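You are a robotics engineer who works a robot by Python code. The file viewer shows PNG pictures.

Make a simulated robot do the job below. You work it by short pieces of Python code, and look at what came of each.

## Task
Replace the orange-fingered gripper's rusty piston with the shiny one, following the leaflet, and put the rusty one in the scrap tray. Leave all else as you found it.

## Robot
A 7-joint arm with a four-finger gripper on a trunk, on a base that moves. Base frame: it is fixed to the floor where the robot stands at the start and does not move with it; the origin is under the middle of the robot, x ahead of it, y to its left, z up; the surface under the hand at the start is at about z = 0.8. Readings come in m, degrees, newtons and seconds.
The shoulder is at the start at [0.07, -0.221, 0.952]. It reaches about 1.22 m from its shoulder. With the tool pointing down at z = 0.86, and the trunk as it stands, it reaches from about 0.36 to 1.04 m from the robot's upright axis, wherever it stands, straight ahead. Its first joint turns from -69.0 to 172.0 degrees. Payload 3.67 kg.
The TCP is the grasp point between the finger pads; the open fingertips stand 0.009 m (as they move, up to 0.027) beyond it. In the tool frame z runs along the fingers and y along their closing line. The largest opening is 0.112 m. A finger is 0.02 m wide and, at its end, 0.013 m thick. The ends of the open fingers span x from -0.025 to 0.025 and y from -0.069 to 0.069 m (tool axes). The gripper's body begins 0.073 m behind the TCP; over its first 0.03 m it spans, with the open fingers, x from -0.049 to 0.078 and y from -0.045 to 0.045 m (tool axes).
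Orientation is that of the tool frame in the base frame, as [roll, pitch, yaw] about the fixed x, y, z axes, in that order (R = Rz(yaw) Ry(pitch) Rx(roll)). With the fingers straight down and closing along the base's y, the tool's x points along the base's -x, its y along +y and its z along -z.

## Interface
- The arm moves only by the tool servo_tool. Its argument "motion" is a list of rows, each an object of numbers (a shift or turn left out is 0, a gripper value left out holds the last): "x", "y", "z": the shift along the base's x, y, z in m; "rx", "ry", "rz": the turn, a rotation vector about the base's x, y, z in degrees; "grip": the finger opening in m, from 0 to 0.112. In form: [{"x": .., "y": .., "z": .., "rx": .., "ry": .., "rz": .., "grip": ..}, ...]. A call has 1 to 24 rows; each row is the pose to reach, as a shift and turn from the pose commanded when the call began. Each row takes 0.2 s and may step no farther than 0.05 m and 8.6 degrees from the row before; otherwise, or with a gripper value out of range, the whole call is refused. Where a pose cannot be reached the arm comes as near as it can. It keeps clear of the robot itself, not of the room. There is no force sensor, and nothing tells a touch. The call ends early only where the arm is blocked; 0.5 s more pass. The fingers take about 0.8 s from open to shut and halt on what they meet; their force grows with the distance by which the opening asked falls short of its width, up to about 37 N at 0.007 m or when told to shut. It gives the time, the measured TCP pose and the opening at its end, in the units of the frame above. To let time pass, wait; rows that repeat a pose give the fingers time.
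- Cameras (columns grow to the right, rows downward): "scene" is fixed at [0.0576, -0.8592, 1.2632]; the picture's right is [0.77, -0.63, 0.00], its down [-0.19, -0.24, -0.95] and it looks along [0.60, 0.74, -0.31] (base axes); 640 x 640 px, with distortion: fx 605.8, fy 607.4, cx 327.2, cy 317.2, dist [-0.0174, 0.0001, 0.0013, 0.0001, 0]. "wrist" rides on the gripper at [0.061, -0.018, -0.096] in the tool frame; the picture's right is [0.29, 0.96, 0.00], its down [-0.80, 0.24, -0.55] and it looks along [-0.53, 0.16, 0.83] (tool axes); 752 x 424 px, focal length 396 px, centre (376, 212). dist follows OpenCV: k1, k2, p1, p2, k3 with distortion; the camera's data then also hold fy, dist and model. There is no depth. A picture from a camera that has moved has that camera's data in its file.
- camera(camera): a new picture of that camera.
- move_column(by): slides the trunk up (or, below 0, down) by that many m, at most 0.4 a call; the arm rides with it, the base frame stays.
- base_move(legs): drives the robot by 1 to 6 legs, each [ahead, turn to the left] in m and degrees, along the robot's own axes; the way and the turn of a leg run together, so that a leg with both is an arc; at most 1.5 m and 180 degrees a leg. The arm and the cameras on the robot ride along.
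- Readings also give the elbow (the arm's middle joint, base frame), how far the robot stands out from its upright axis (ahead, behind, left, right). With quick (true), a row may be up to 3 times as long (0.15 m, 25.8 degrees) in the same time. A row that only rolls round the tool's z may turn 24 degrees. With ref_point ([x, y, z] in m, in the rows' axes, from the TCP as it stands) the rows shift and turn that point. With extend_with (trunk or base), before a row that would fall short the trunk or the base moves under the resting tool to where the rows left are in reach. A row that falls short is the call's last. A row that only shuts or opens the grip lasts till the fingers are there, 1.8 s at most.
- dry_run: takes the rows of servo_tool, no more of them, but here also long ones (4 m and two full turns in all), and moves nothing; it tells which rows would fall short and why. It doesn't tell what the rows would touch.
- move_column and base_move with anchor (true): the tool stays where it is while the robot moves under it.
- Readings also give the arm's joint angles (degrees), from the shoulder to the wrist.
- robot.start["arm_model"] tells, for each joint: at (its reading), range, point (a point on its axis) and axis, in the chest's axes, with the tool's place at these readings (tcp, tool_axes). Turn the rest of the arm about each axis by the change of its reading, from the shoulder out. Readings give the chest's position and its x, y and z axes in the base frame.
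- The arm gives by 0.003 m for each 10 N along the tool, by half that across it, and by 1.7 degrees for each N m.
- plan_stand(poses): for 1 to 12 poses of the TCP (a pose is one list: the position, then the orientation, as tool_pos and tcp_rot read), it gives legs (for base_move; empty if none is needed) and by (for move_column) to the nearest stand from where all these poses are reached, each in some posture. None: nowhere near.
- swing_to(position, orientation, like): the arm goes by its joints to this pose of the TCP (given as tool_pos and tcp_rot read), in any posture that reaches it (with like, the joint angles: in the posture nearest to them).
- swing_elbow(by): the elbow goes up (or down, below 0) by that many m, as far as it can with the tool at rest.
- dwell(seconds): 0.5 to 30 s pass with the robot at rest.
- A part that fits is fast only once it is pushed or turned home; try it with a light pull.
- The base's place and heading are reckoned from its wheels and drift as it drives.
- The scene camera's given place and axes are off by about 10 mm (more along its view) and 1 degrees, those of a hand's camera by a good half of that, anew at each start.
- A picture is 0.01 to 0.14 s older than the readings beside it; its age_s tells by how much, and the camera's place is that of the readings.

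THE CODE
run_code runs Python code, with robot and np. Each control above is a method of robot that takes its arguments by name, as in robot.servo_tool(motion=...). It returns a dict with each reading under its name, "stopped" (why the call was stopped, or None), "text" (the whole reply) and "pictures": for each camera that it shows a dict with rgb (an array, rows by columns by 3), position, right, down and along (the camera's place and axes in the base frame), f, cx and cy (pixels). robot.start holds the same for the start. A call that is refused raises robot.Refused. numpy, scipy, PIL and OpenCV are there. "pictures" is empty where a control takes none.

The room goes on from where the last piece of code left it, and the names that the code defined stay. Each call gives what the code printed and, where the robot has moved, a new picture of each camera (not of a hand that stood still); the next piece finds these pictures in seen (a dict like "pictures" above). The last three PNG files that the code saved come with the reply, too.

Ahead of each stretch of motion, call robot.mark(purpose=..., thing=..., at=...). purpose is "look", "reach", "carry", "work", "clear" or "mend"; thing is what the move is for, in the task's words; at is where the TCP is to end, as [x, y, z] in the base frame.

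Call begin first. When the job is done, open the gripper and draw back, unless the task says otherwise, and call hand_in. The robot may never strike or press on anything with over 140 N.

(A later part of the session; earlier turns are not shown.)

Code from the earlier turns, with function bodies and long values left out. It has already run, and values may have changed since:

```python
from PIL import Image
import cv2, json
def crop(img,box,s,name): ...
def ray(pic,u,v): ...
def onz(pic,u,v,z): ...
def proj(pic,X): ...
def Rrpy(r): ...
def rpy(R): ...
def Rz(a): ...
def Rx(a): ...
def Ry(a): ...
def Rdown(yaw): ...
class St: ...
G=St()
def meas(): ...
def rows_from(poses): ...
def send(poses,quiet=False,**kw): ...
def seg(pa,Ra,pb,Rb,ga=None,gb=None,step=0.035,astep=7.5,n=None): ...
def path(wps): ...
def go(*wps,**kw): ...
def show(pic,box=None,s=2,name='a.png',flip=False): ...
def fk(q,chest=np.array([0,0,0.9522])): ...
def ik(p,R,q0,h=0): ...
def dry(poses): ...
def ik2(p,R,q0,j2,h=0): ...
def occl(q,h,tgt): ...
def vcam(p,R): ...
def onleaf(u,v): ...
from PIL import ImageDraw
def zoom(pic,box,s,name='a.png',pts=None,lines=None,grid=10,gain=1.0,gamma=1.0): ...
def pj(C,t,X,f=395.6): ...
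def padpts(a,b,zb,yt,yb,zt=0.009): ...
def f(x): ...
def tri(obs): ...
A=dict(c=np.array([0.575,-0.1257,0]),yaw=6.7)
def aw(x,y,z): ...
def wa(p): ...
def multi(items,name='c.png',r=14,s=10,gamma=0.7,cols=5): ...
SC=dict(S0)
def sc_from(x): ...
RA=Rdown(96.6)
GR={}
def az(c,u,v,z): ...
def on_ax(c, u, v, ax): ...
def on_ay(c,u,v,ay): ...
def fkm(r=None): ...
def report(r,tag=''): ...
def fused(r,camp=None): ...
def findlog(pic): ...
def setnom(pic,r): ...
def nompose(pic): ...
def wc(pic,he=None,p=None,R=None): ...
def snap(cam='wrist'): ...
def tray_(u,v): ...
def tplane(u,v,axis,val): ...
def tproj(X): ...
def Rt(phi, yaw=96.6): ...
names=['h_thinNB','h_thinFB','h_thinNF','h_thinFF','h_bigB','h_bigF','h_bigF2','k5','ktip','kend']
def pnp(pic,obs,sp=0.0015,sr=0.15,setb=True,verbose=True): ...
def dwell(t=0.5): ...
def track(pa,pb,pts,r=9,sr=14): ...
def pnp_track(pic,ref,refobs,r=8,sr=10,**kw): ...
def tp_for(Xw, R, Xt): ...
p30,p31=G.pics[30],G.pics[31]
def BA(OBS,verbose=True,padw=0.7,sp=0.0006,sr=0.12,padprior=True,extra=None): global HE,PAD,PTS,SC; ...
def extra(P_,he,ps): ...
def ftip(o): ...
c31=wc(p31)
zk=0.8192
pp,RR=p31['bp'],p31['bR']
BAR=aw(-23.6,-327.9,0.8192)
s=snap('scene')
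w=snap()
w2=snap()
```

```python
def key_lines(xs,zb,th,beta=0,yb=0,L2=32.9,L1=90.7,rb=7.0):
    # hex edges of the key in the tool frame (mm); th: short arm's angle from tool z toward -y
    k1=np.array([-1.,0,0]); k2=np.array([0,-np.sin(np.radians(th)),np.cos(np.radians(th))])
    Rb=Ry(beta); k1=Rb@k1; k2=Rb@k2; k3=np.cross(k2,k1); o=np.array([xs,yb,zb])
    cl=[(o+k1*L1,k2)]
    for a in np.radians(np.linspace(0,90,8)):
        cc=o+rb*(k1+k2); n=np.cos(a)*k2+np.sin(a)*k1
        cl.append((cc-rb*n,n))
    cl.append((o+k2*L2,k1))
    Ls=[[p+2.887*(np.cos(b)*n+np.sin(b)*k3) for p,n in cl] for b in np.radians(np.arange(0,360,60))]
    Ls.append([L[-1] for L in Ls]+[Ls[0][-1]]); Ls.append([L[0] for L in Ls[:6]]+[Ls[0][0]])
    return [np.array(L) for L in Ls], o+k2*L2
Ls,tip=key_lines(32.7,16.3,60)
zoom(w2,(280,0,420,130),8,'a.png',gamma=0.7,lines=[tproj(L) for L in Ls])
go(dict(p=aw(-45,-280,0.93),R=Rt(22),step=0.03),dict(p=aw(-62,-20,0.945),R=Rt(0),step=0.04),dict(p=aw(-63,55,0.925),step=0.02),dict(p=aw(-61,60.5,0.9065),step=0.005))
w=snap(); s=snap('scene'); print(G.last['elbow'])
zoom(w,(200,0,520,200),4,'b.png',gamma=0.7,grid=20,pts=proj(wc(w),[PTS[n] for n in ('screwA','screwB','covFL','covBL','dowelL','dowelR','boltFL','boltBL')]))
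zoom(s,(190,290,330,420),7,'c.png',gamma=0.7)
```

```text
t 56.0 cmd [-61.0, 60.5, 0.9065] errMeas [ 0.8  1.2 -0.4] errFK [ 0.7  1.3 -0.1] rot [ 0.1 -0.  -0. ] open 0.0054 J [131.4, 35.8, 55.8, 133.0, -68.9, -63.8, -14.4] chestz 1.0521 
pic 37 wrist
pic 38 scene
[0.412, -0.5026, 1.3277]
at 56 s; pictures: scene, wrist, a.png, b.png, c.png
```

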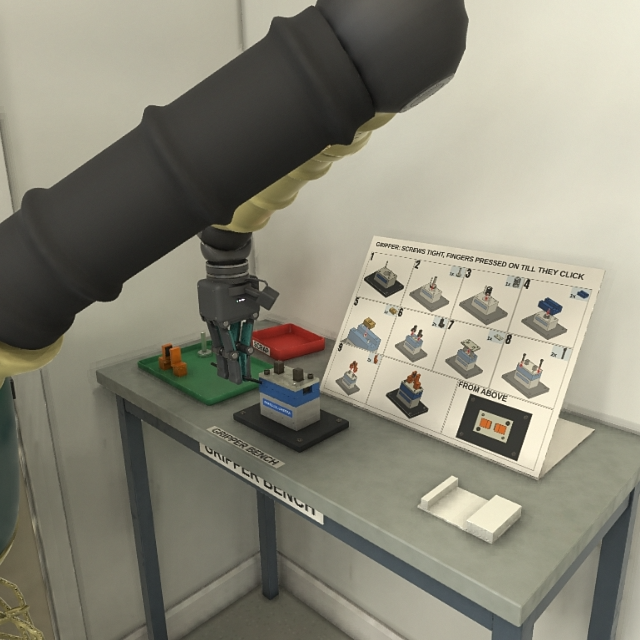

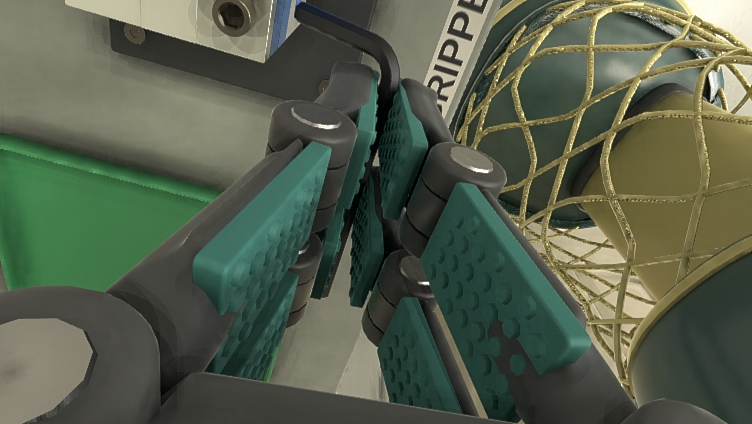

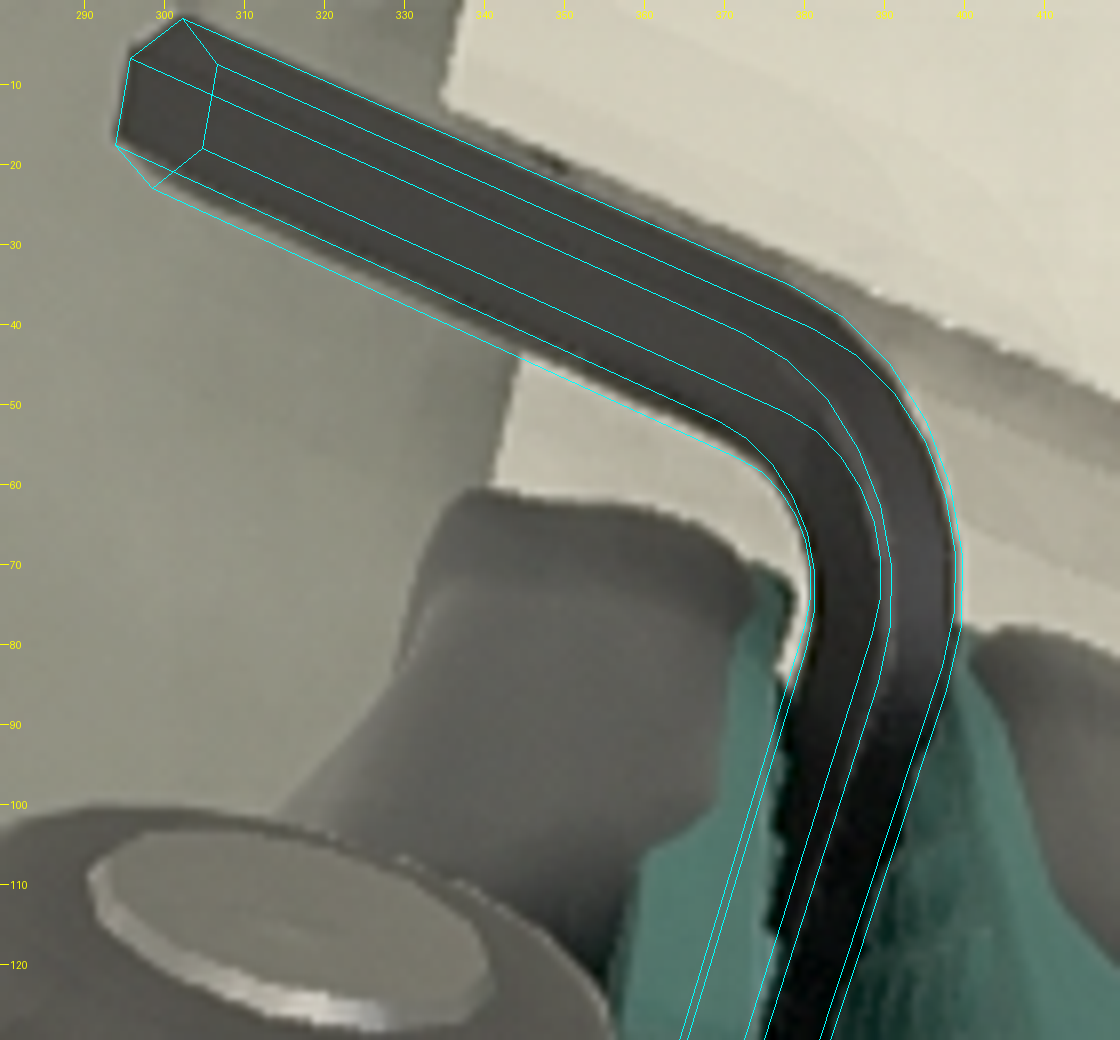

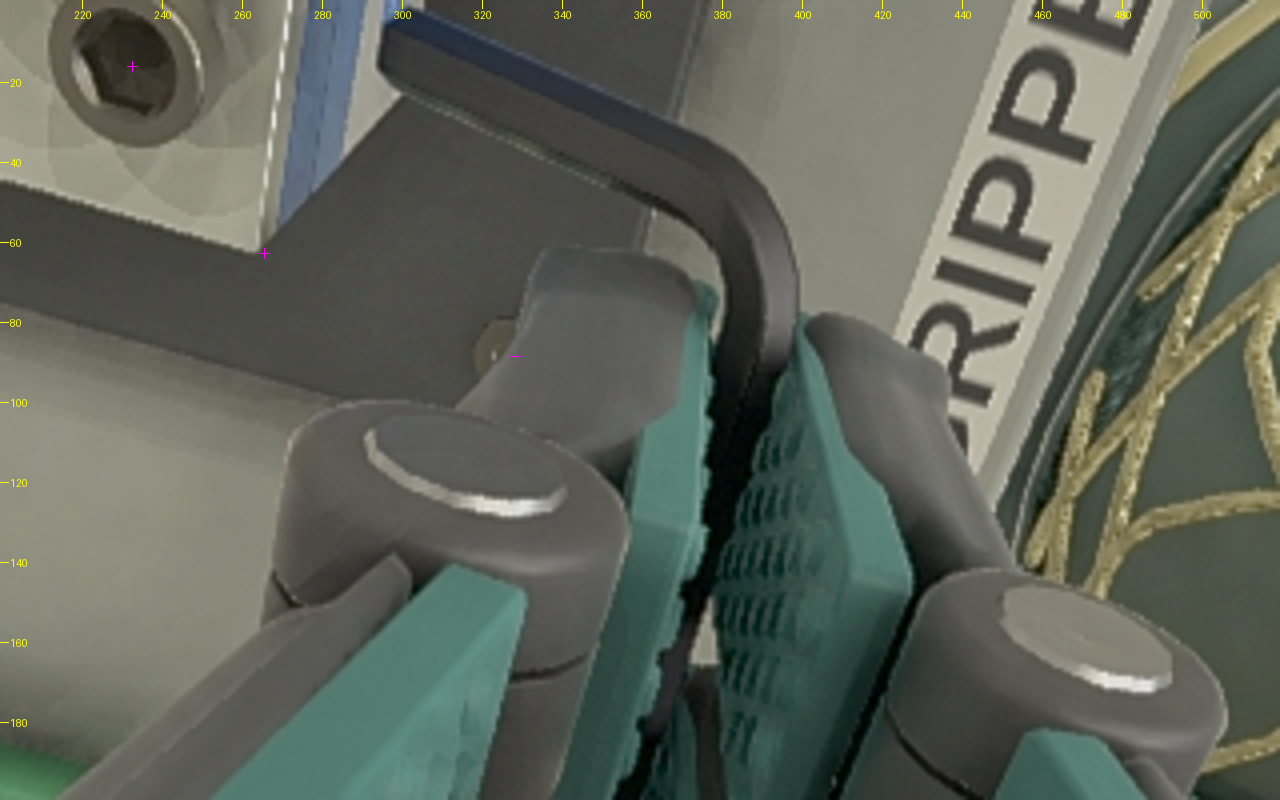

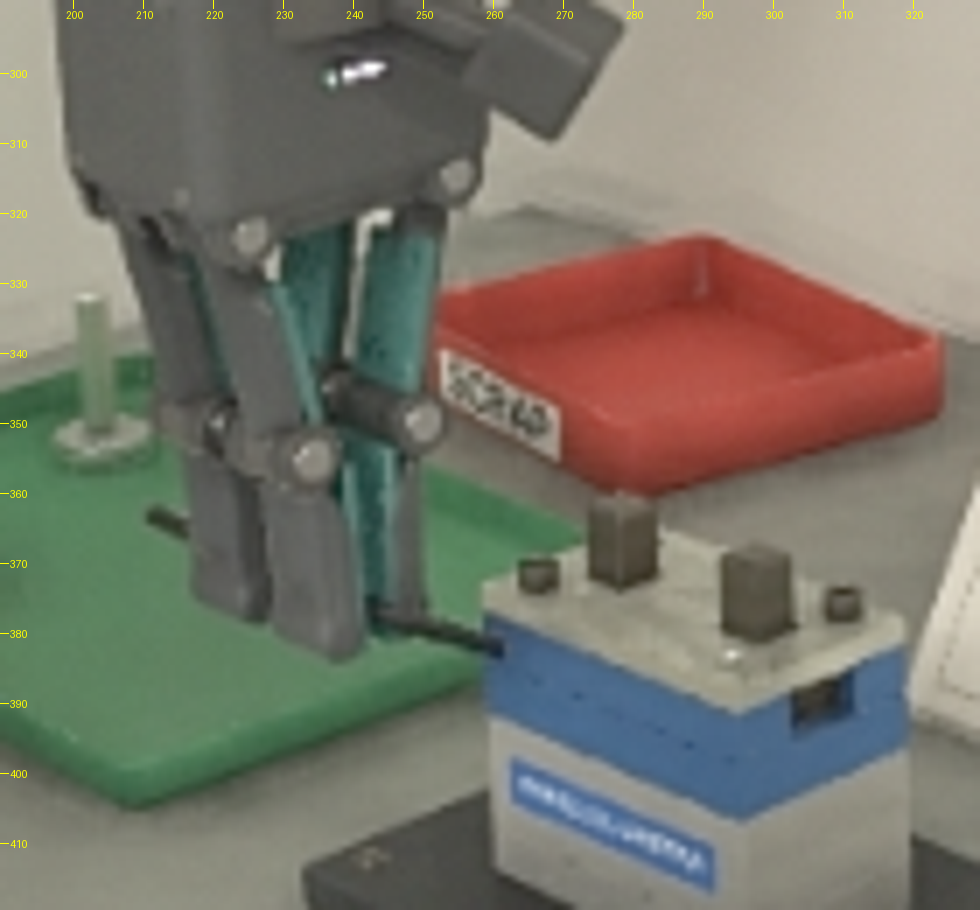

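```python
def arc(th,zc=0.874,ay=60.5,extra=0):
    t=np.radians(th); return aw(-26-32.9*np.sin(t)-2.5*np.cos(t)+extra,ay,zc+(32.9*np.cos(t)-2.5*np.sin(t)+16.3)/1000)
robot.mark(purpose='work',thing='hex key: roll its short arm down against the gripper body',at=arc(0).tolist())
send([(arc(60,extra=-2),RA,None),(arc(60),RA,None)]+[(arc(t,extra=1.5),RA,None) for t in (58,54,50,46,42,38,34,30)])
w=snap(); s=snap('scene')
Ls,tip=key_lines(32.7,16.3,30)
zoom(w,(250,0,450,150),6,'b.png',gamma=0.7,grid=20,lines=[tproj(L) for L in Ls])
zoom(s,(190,290,330,420),7,'c.png',gamma=0.7)
```

```text
t 58.4 cmd [-43.1151, 60.5, 0.9175] errMeas [-0.5  0.3 -0.3] errFK [-1.3  1.1 -0.4] rot [-0.1  0.3 -0.2] open 0.0062 J [131.4, 35.6, 56.4, 130.6, -67.2, -65.2, -16.5] chestz 1.052 
pic 39 wrist
pic 40 scene
at 58 s; pictures: scene, wrist, b.png, c.png
```

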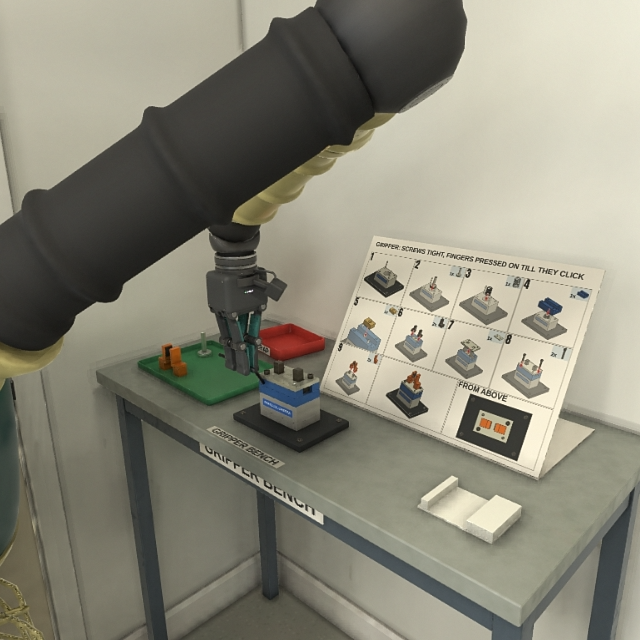

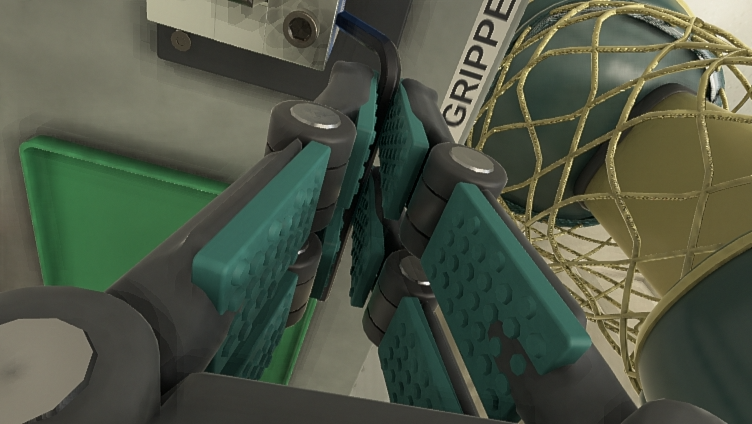

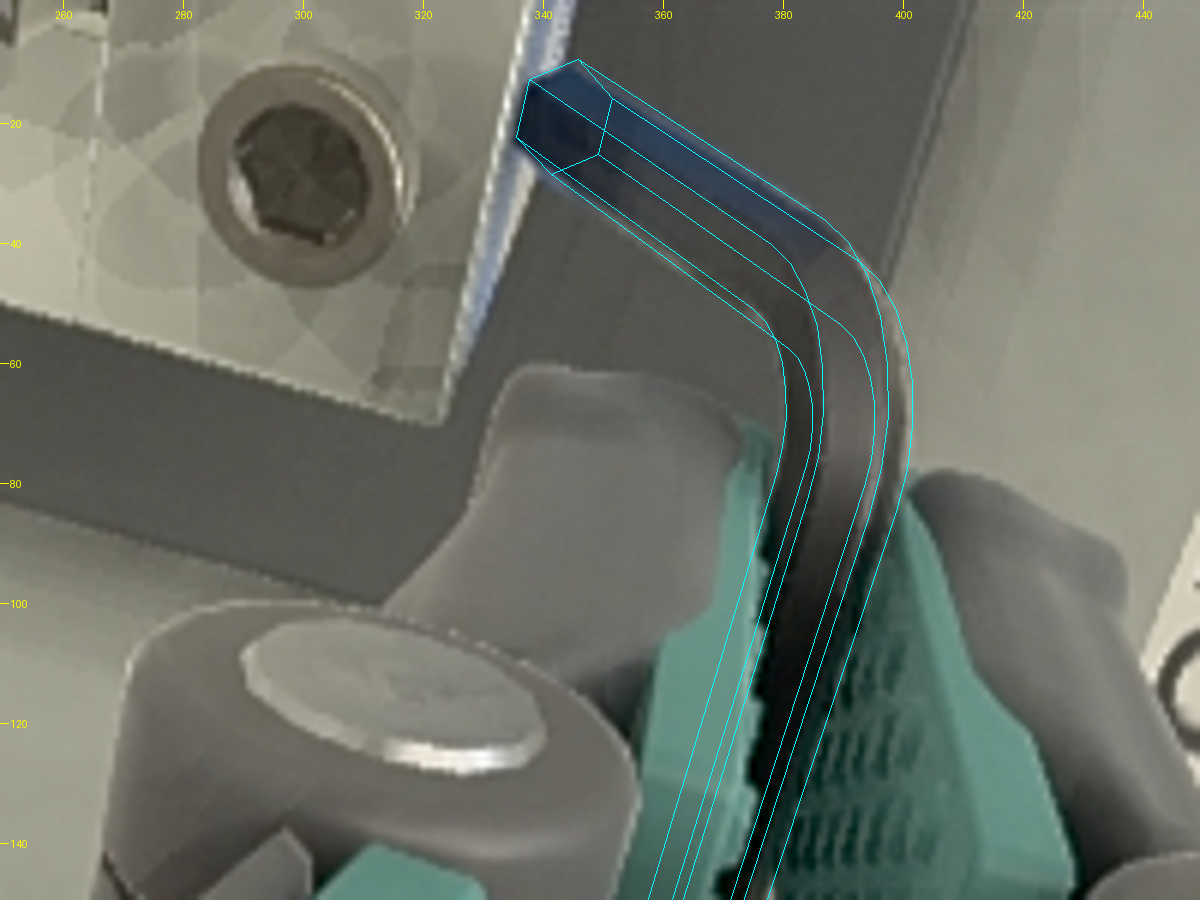

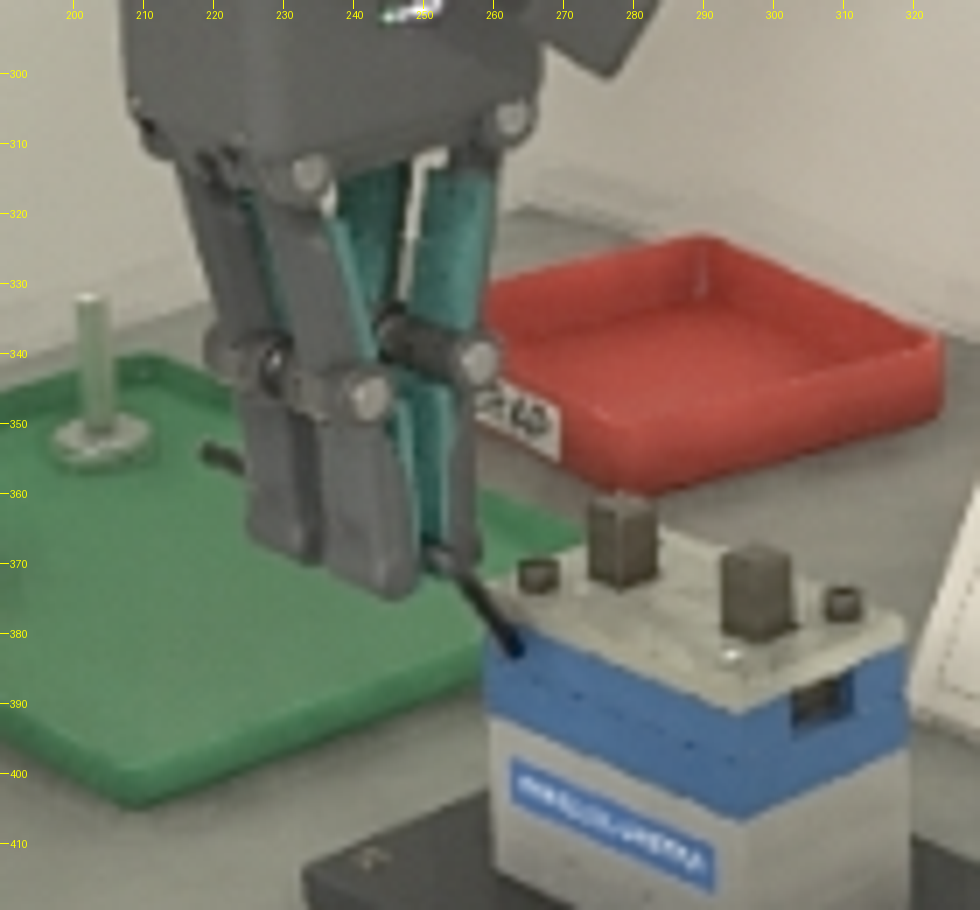

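```python
send([(arc(t,extra=1.2),RA,None) for t in (26,22,18,14,10,6,3,1)]+[(arc(0,extra=0.8),RA,None)])
w=snap(); s=snap('scene')
Ls,tip=key_lines(32.7,16.3,0)
zoom(w,(300,0,430,110),9,'b.png',gamma=0.6,grid=10,lines=[tproj(L) for L in Ls])
zoom(w,(300,0,430,110),9,'a.png',gamma=0.6,grid=10)
zoom(s,(190,290,330,420),7,'c.png',gamma=0.7,lines=[proj(SC,w['np']+L@w['nR'].T/1000) for L in Ls[:1]])
```

```text
t 60.4 cmd [-27.7, 60.5, 0.9232] errMeas [-0.3  0.   0. ] errFK [ 0.1  0.4 -0.3] rot [ 0.1  0.  -0.1] open 0.0048 J [130.8, 35.6, 57.0, 128.5, -66.9, -66.1, -18.2] chestz 1.0518 
pic 41 wrist
pic 42 scene
at 60 s; pictures: scene, wrist, b.png, a.png, c.png
```

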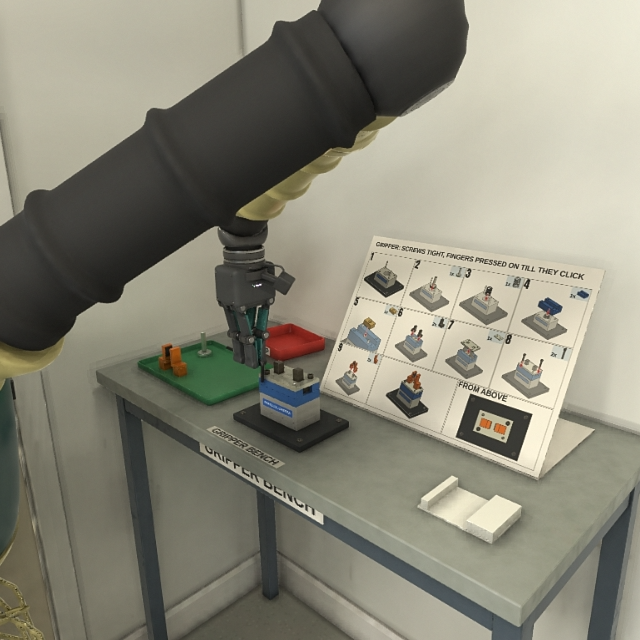

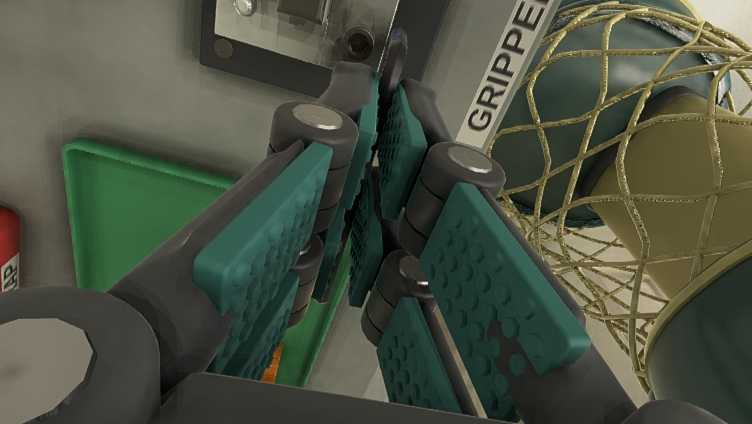

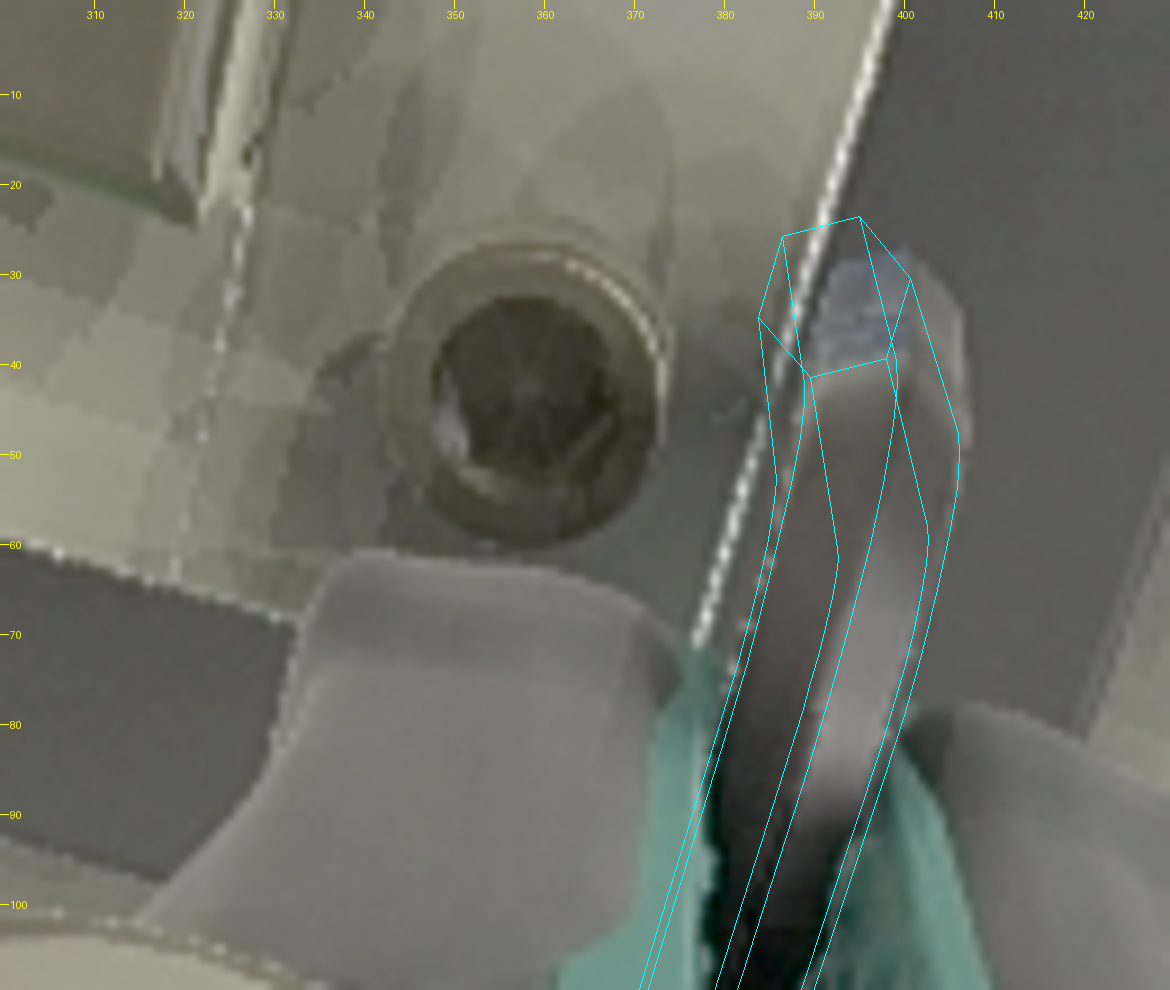

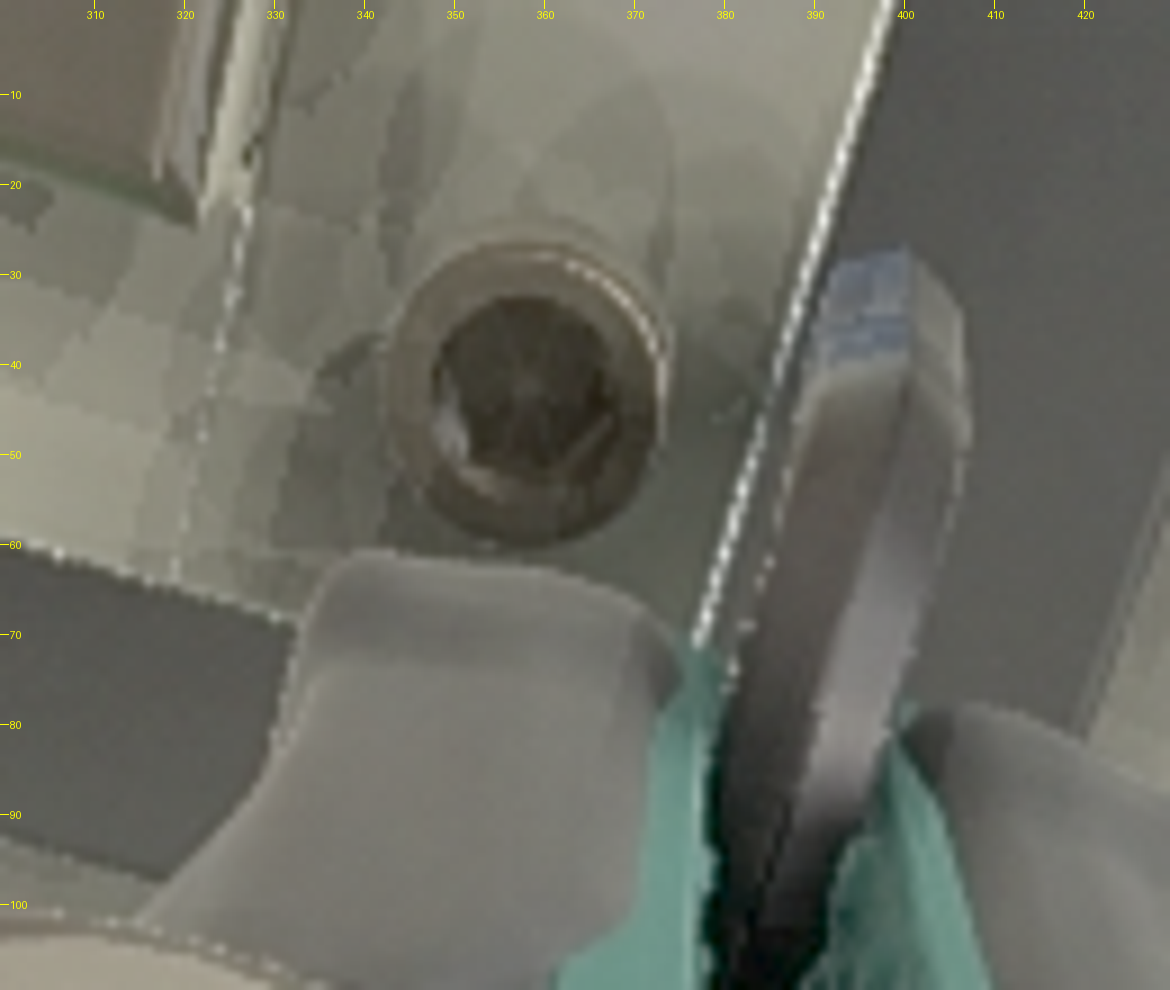

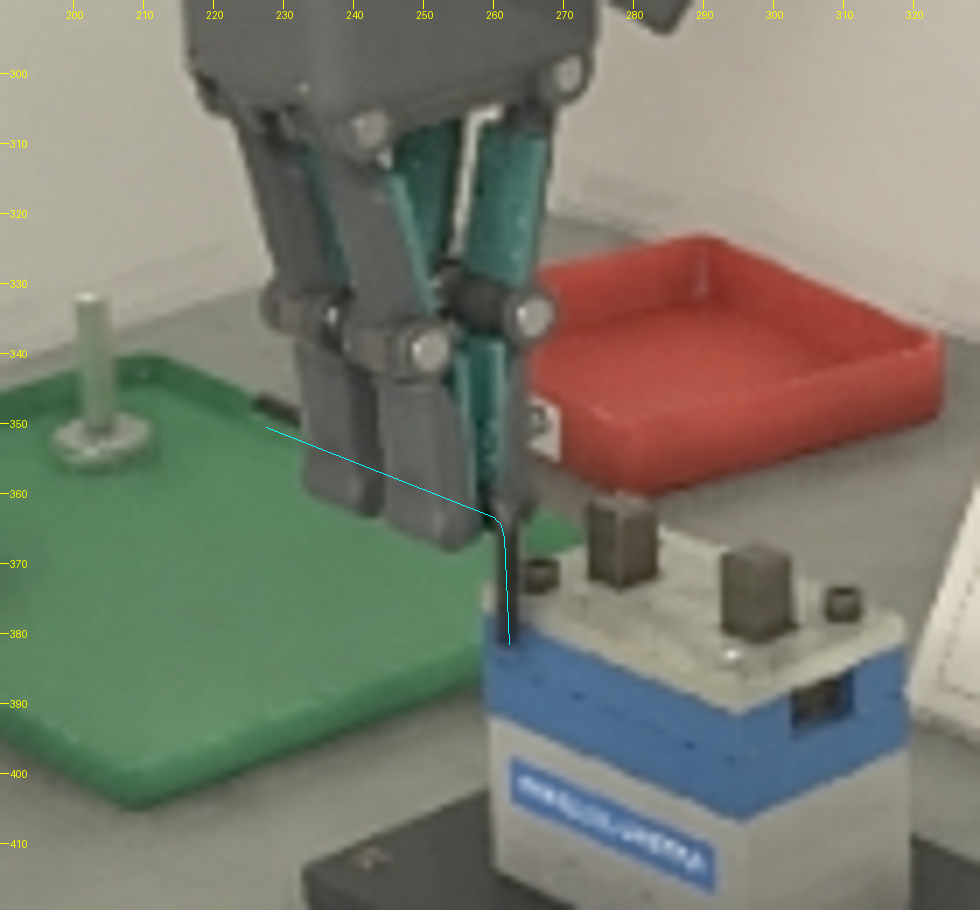

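```python
def rect(pic,cx,cy,z,half=8,res=0.04,gamma=0.6,c=None):
    # top view in the assembly frame: a_x to the right, a_y up
    c=c or wc(pic); n=int(2*half/res); g=(np.arange(n)+0.5)*res-half
    gx,gy=np.meshgrid(cx+g,cy-g)
    X=A['c']+np.c_[gx.ravel()/1000,gy.ravel()/1000,np.zeros(n*n)]@Rz(A['yaw']).T+np.array([0,0,z])
    uv=proj(c,X).astype(np.float32).reshape(n,n,2)
    im=cv2.remap(np.asarray(pic['rgb']).astype(np.uint8),uv[...,0],uv[...,1],cv2.INTER_CUBIC)
    return (np.clip((im/255.)**gamma,0,1)*255).astype(np.uint8)
def rects(items,name='a.png',half=8,res=0.04,gamma=0.6,cols=3):
    tiles=[]
    for it in items:
        pic,cx,cy,z=it[:4]; im=Image.fromarray(rect(pic,cx,cy,z,half,res,gamma)); d=ImageDraw.Draw(im); m=im.width/2
        d.line([(m-6,m),(m+6,m)],fill=(255,0,255)); d.line([(m,m-6),(m,m+6)],fill=(255,0,255)); d.text((3,3),str(pic['id']),fill=(255,255,0))
        if len(it)>4:
            for k in range(6):
                a=np.radians(it[4]+60*k); d.line([(m+3.6/res*np.cos(a),m-3.6/res*np.sin(a)),(m+4.6/res*np.cos(a),m-4.6/res*np.sin(a))],fill=(0,255,255))
        tiles.append(im)
    Wd=tiles[0].width+4; out=Image.new('RGB',(Wd*min(cols,len(tiles)),Wd*((len(tiles)+cols-1)//cols)))
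    for i,t in enumerate(tiles): out.paste(t,((i%cols)*Wd,(i//cols)*Wd))
    out.save(name)
SA=wa(PTS['screwA']); SB=wa(PTS['screwB']); print(SA,SB)
rects([(G.pics[37],SA[0],SA[1],0.8895),(G.pics[39],SA[0],SA[1],0.8895),(G.pics[41],SA[0],SA[1],0.8895),(G.pics[24],SB[0],SB[1],0.8895),(G.pics[18],SB[0],SB[1],0.8895),(G.pics[17],SB[0],SB[1],0.8895)],half=7,res=0.03)
```

```text
[-17.5933  32.0033   0.8897] [ 17.718  -32.1249   0.8895]
at 60 s; pictures: a.png
```

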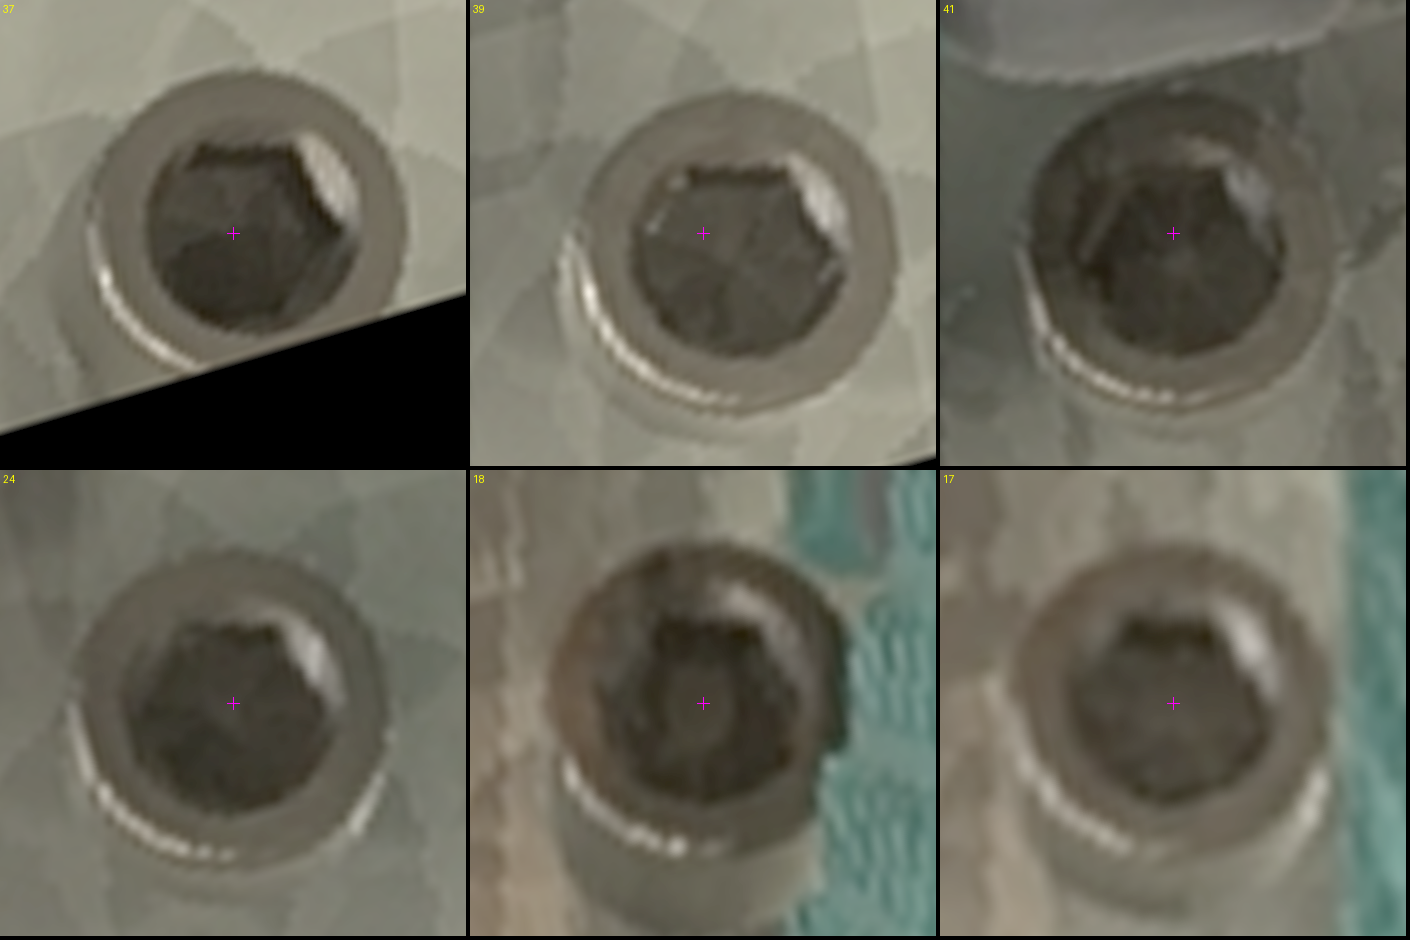

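```python
def keytip(uvs,z=49.2):
    # uvs: left, near, right vertices of the tip's end face
    offs=np.array([[1.443,-2.5],[2.887,0],[1.443,2.5]])
    return np.array([tplane(u,v,2,z/1000)[:2]-o for (u,v),o in zip(uvs,offs)])
print(keytip([(392.3,29),(400.2,26.7),(406.2,33.5)]))
KT=np.array([32.2,2.2,49.2])
def Rpsi(psi): return Rdown(A['yaw']+psi)
def kpose(S,z,psi,KT_=None,dR=np.eye(3)):
    R=Rpsi(psi)@dR; return tp_for(aw(S[0],S[1],z),R,KT if KT_ is None else KT_),R
def kpath(S0_,z0,psi0,S1,z1,psi1,n):
    return [(*kpose(np.array(S0_[:2])+(np.array(S1[:2])-np.array(S0_[:2]))*i/n,z0+(z1-z0)*i/n,psi0+(psi1-psi0)*i/n),None) for i in range(1,n+1)]
poses=path([dict(p=aw(-30,61.5,0.935),n=1),dict(p=aw(-29,62.5,0.947),n=1)])+kpath((-31,30.3),0.8978,90,SA,0.897,-60,19)+kpath(SA,0.897,-60,SA,0.8925,-60,3)
r=dry(poses)
robot.mark(purpose='reach',thing='screw A with the hex key',at=kpose(SA,0.886,-60)[0].tolist())
send(poses)
w=snap(); s=snap('scene'); print(G.last['text'])
def kshow(w,S,ztop,name='a.png',box=(350,0,440,80),s=13,gamma=0.55):
    c=wc(w); circ=[aw(S[0]+4.85*np.cos(a),S[1]+4.85*np.sin(a),ztop) for a in np.linspace(0,2*np.pi,13)[:-1]]
    hexp=[KT+2.887*np.array([np.cos(a),np.sin(a),0]) for a in np.radians([-60,0,60])]
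    zoom(w,box,s,name,gamma=gamma,grid=5,pts=np.r_[proj(c,circ),tproj(hexp)])
kshow(w,SA,0.8895); zoom(s,(200,300,330,410),8,'c.png',gamma=0.7,pts=proj(SC,[w['np']+w['nR']@KT/1000]))
```

```text
[[32.3187  2.1745]
 [32.2983  1.9649]
 [32.3442  2.0613]]
every row is in reach
 t 65.6 cmd [-3.3985, 3.0173, 0.9417] errMeas [ 0.6  0.1 -0.5] errFK [0.2 0.9 0.9] rot [0.1 0.1 0. ] open 0.0048 J [151.6, 23.7, 30.1, 125.8, -46.3, -48.6, 107.3] chestz 1.0503 
pic 43 wrist
pic 44 scene
t: 65.6
tool_pos: [0.5701, -0.1241, 0.9412]
tcp_rot: [-179.9, -0.1, 126.7]
opening: 0.0048
joint angles: [151.6, 23.7, 30.1, 125.8, -46.3, -48.6, 107.3]
elbow: [0.3286, -0.4133, 1.4597]
joints allow a turn about the tool's z of: [120.0, -300.0]
trunk travel left (down, up): [-0.5, 0.34]
robot x, y, heading: [-0.0003, 0.0007, 0.1]
stands out: [0.638, 0.28, 0.3, 0.504]
chest position: [0.0006, 0.0, 1.0503]
chest axes: [[1.0, 0.0, -0.0001], [0.0, 1.0, 0.0004], [0.0001, -0.0004, 1.0]]
at 66 s; pictures: scene, wrist, a.png, c.png
```

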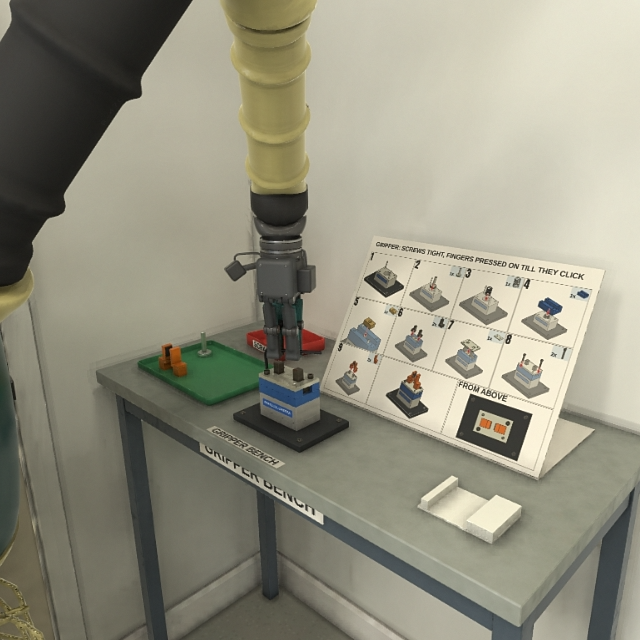

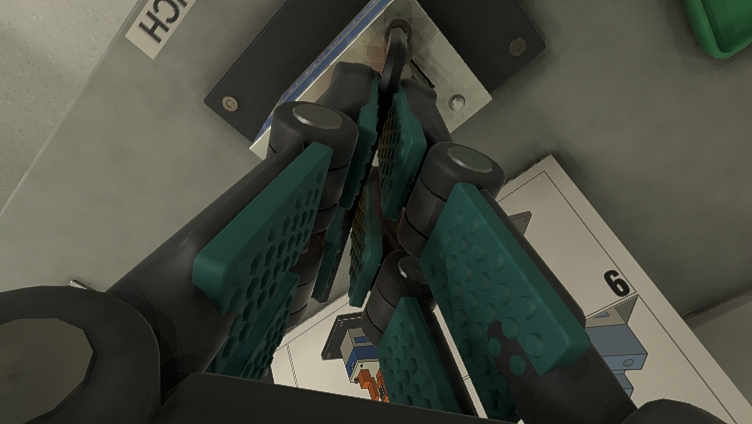

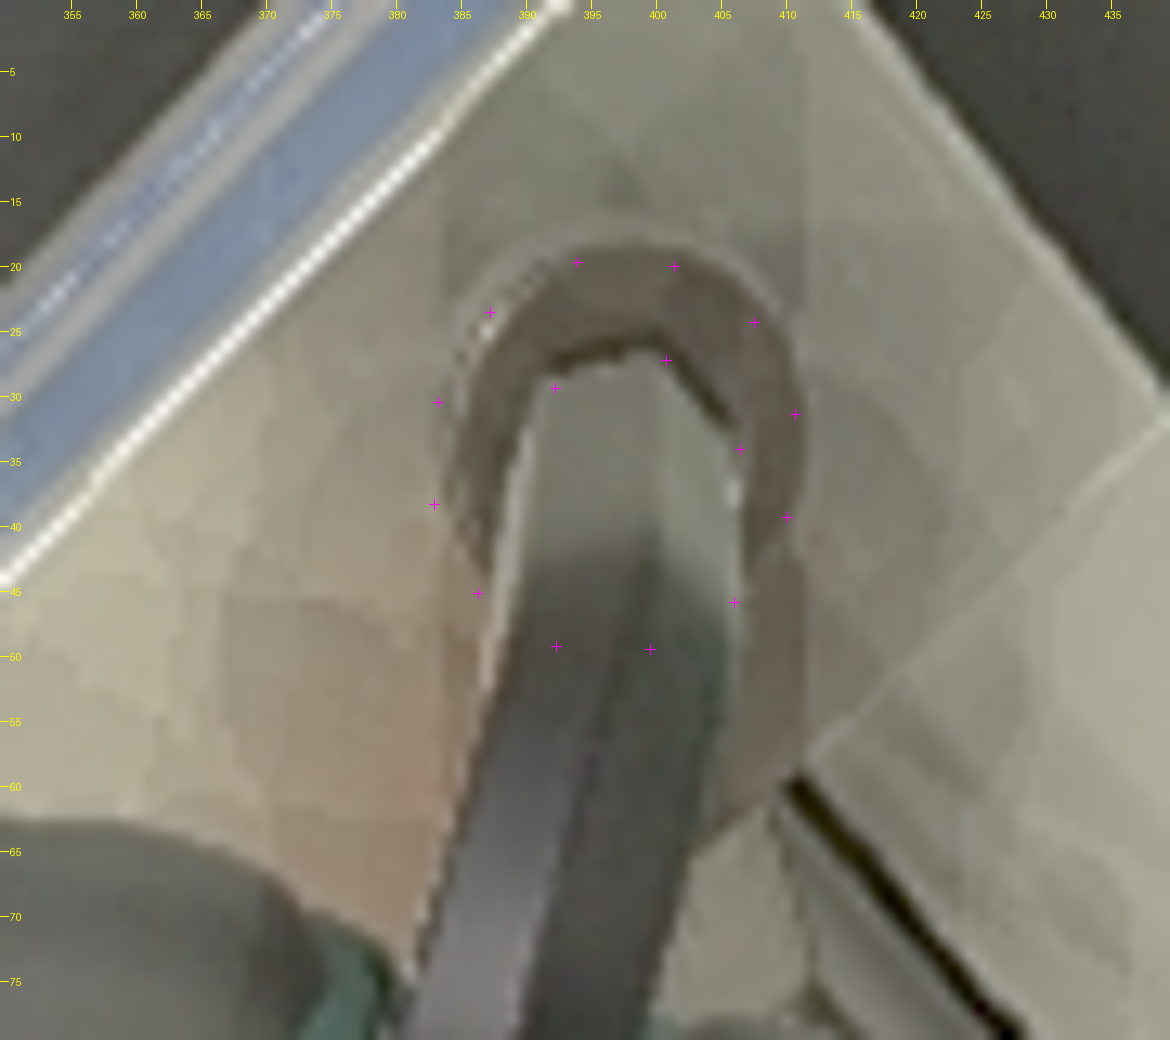

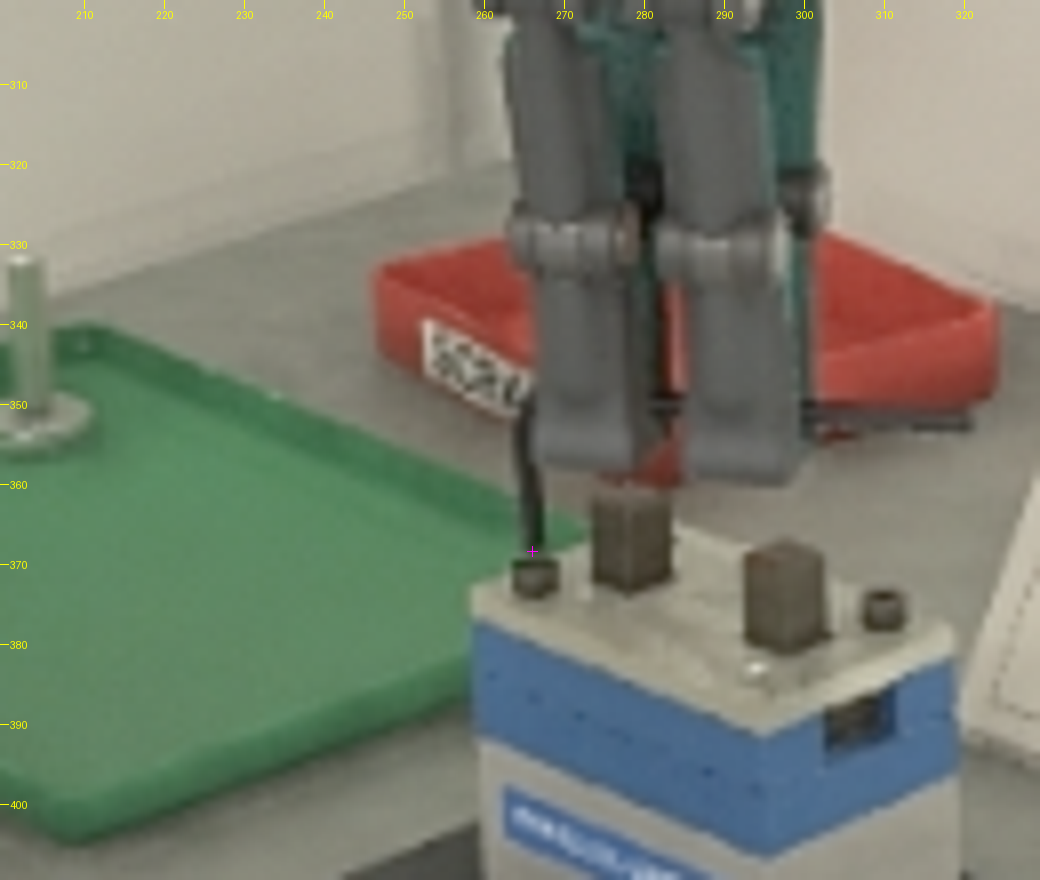

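```python
def headoff(w,uv,ztop):
    zt=(w['np'][2]-ztop)
    h=tplane(*uv,2,zt); d=(h-KT)[:2]
    dw=Rz(-A['yaw'])@w['cR']@np.array([d[0],d[1],0]); print('head in tool',h,'offset tool',d,'offset A',dw[:2]); return dw[:2]
KT=np.array([32.3,2.1,49.2])
d=headoff(w,(397.7,33.2),0.8895)
Scmd=wa(G.p+G.R@KT/1000)[:2]+d; print(Scmd)
send(kpath(Scmd,0.8925,-60,Scmd,0.8915,-60,1)+kpath(Scmd,0.8915,-60,Scmd,0.8850,-60,5))
w=snap(); s=snap('scene')
kshow(w,SA,0.8895); zoom(s,(230,330,330,400),10,'c.png',gamma=0.7,pts=proj(SC,[w['np']+w['nR']@KT/1000]))
```

```text
head in tool [32.5779  2.1321 52.3092] offset tool [0.2779 0.0321] offset A [-0.1112  0.2567]
[-17.841   32.2965]
 t 67.1 cmd [-3.5097, 3.2739, 0.9342] errMeas [1.6 1.5 0.4] errFK [1.2 0.7 1.2] rot [-0.   0.1  0.1] open 0.0048 J [151.1, 23.2, 29.7, 125.9, -46.7, -47.7, 107.5] chestz 1.0503 
pic 45 wrist
pic 46 scene
at 67 s; pictures: scene, wrist, a.png, c.png
```

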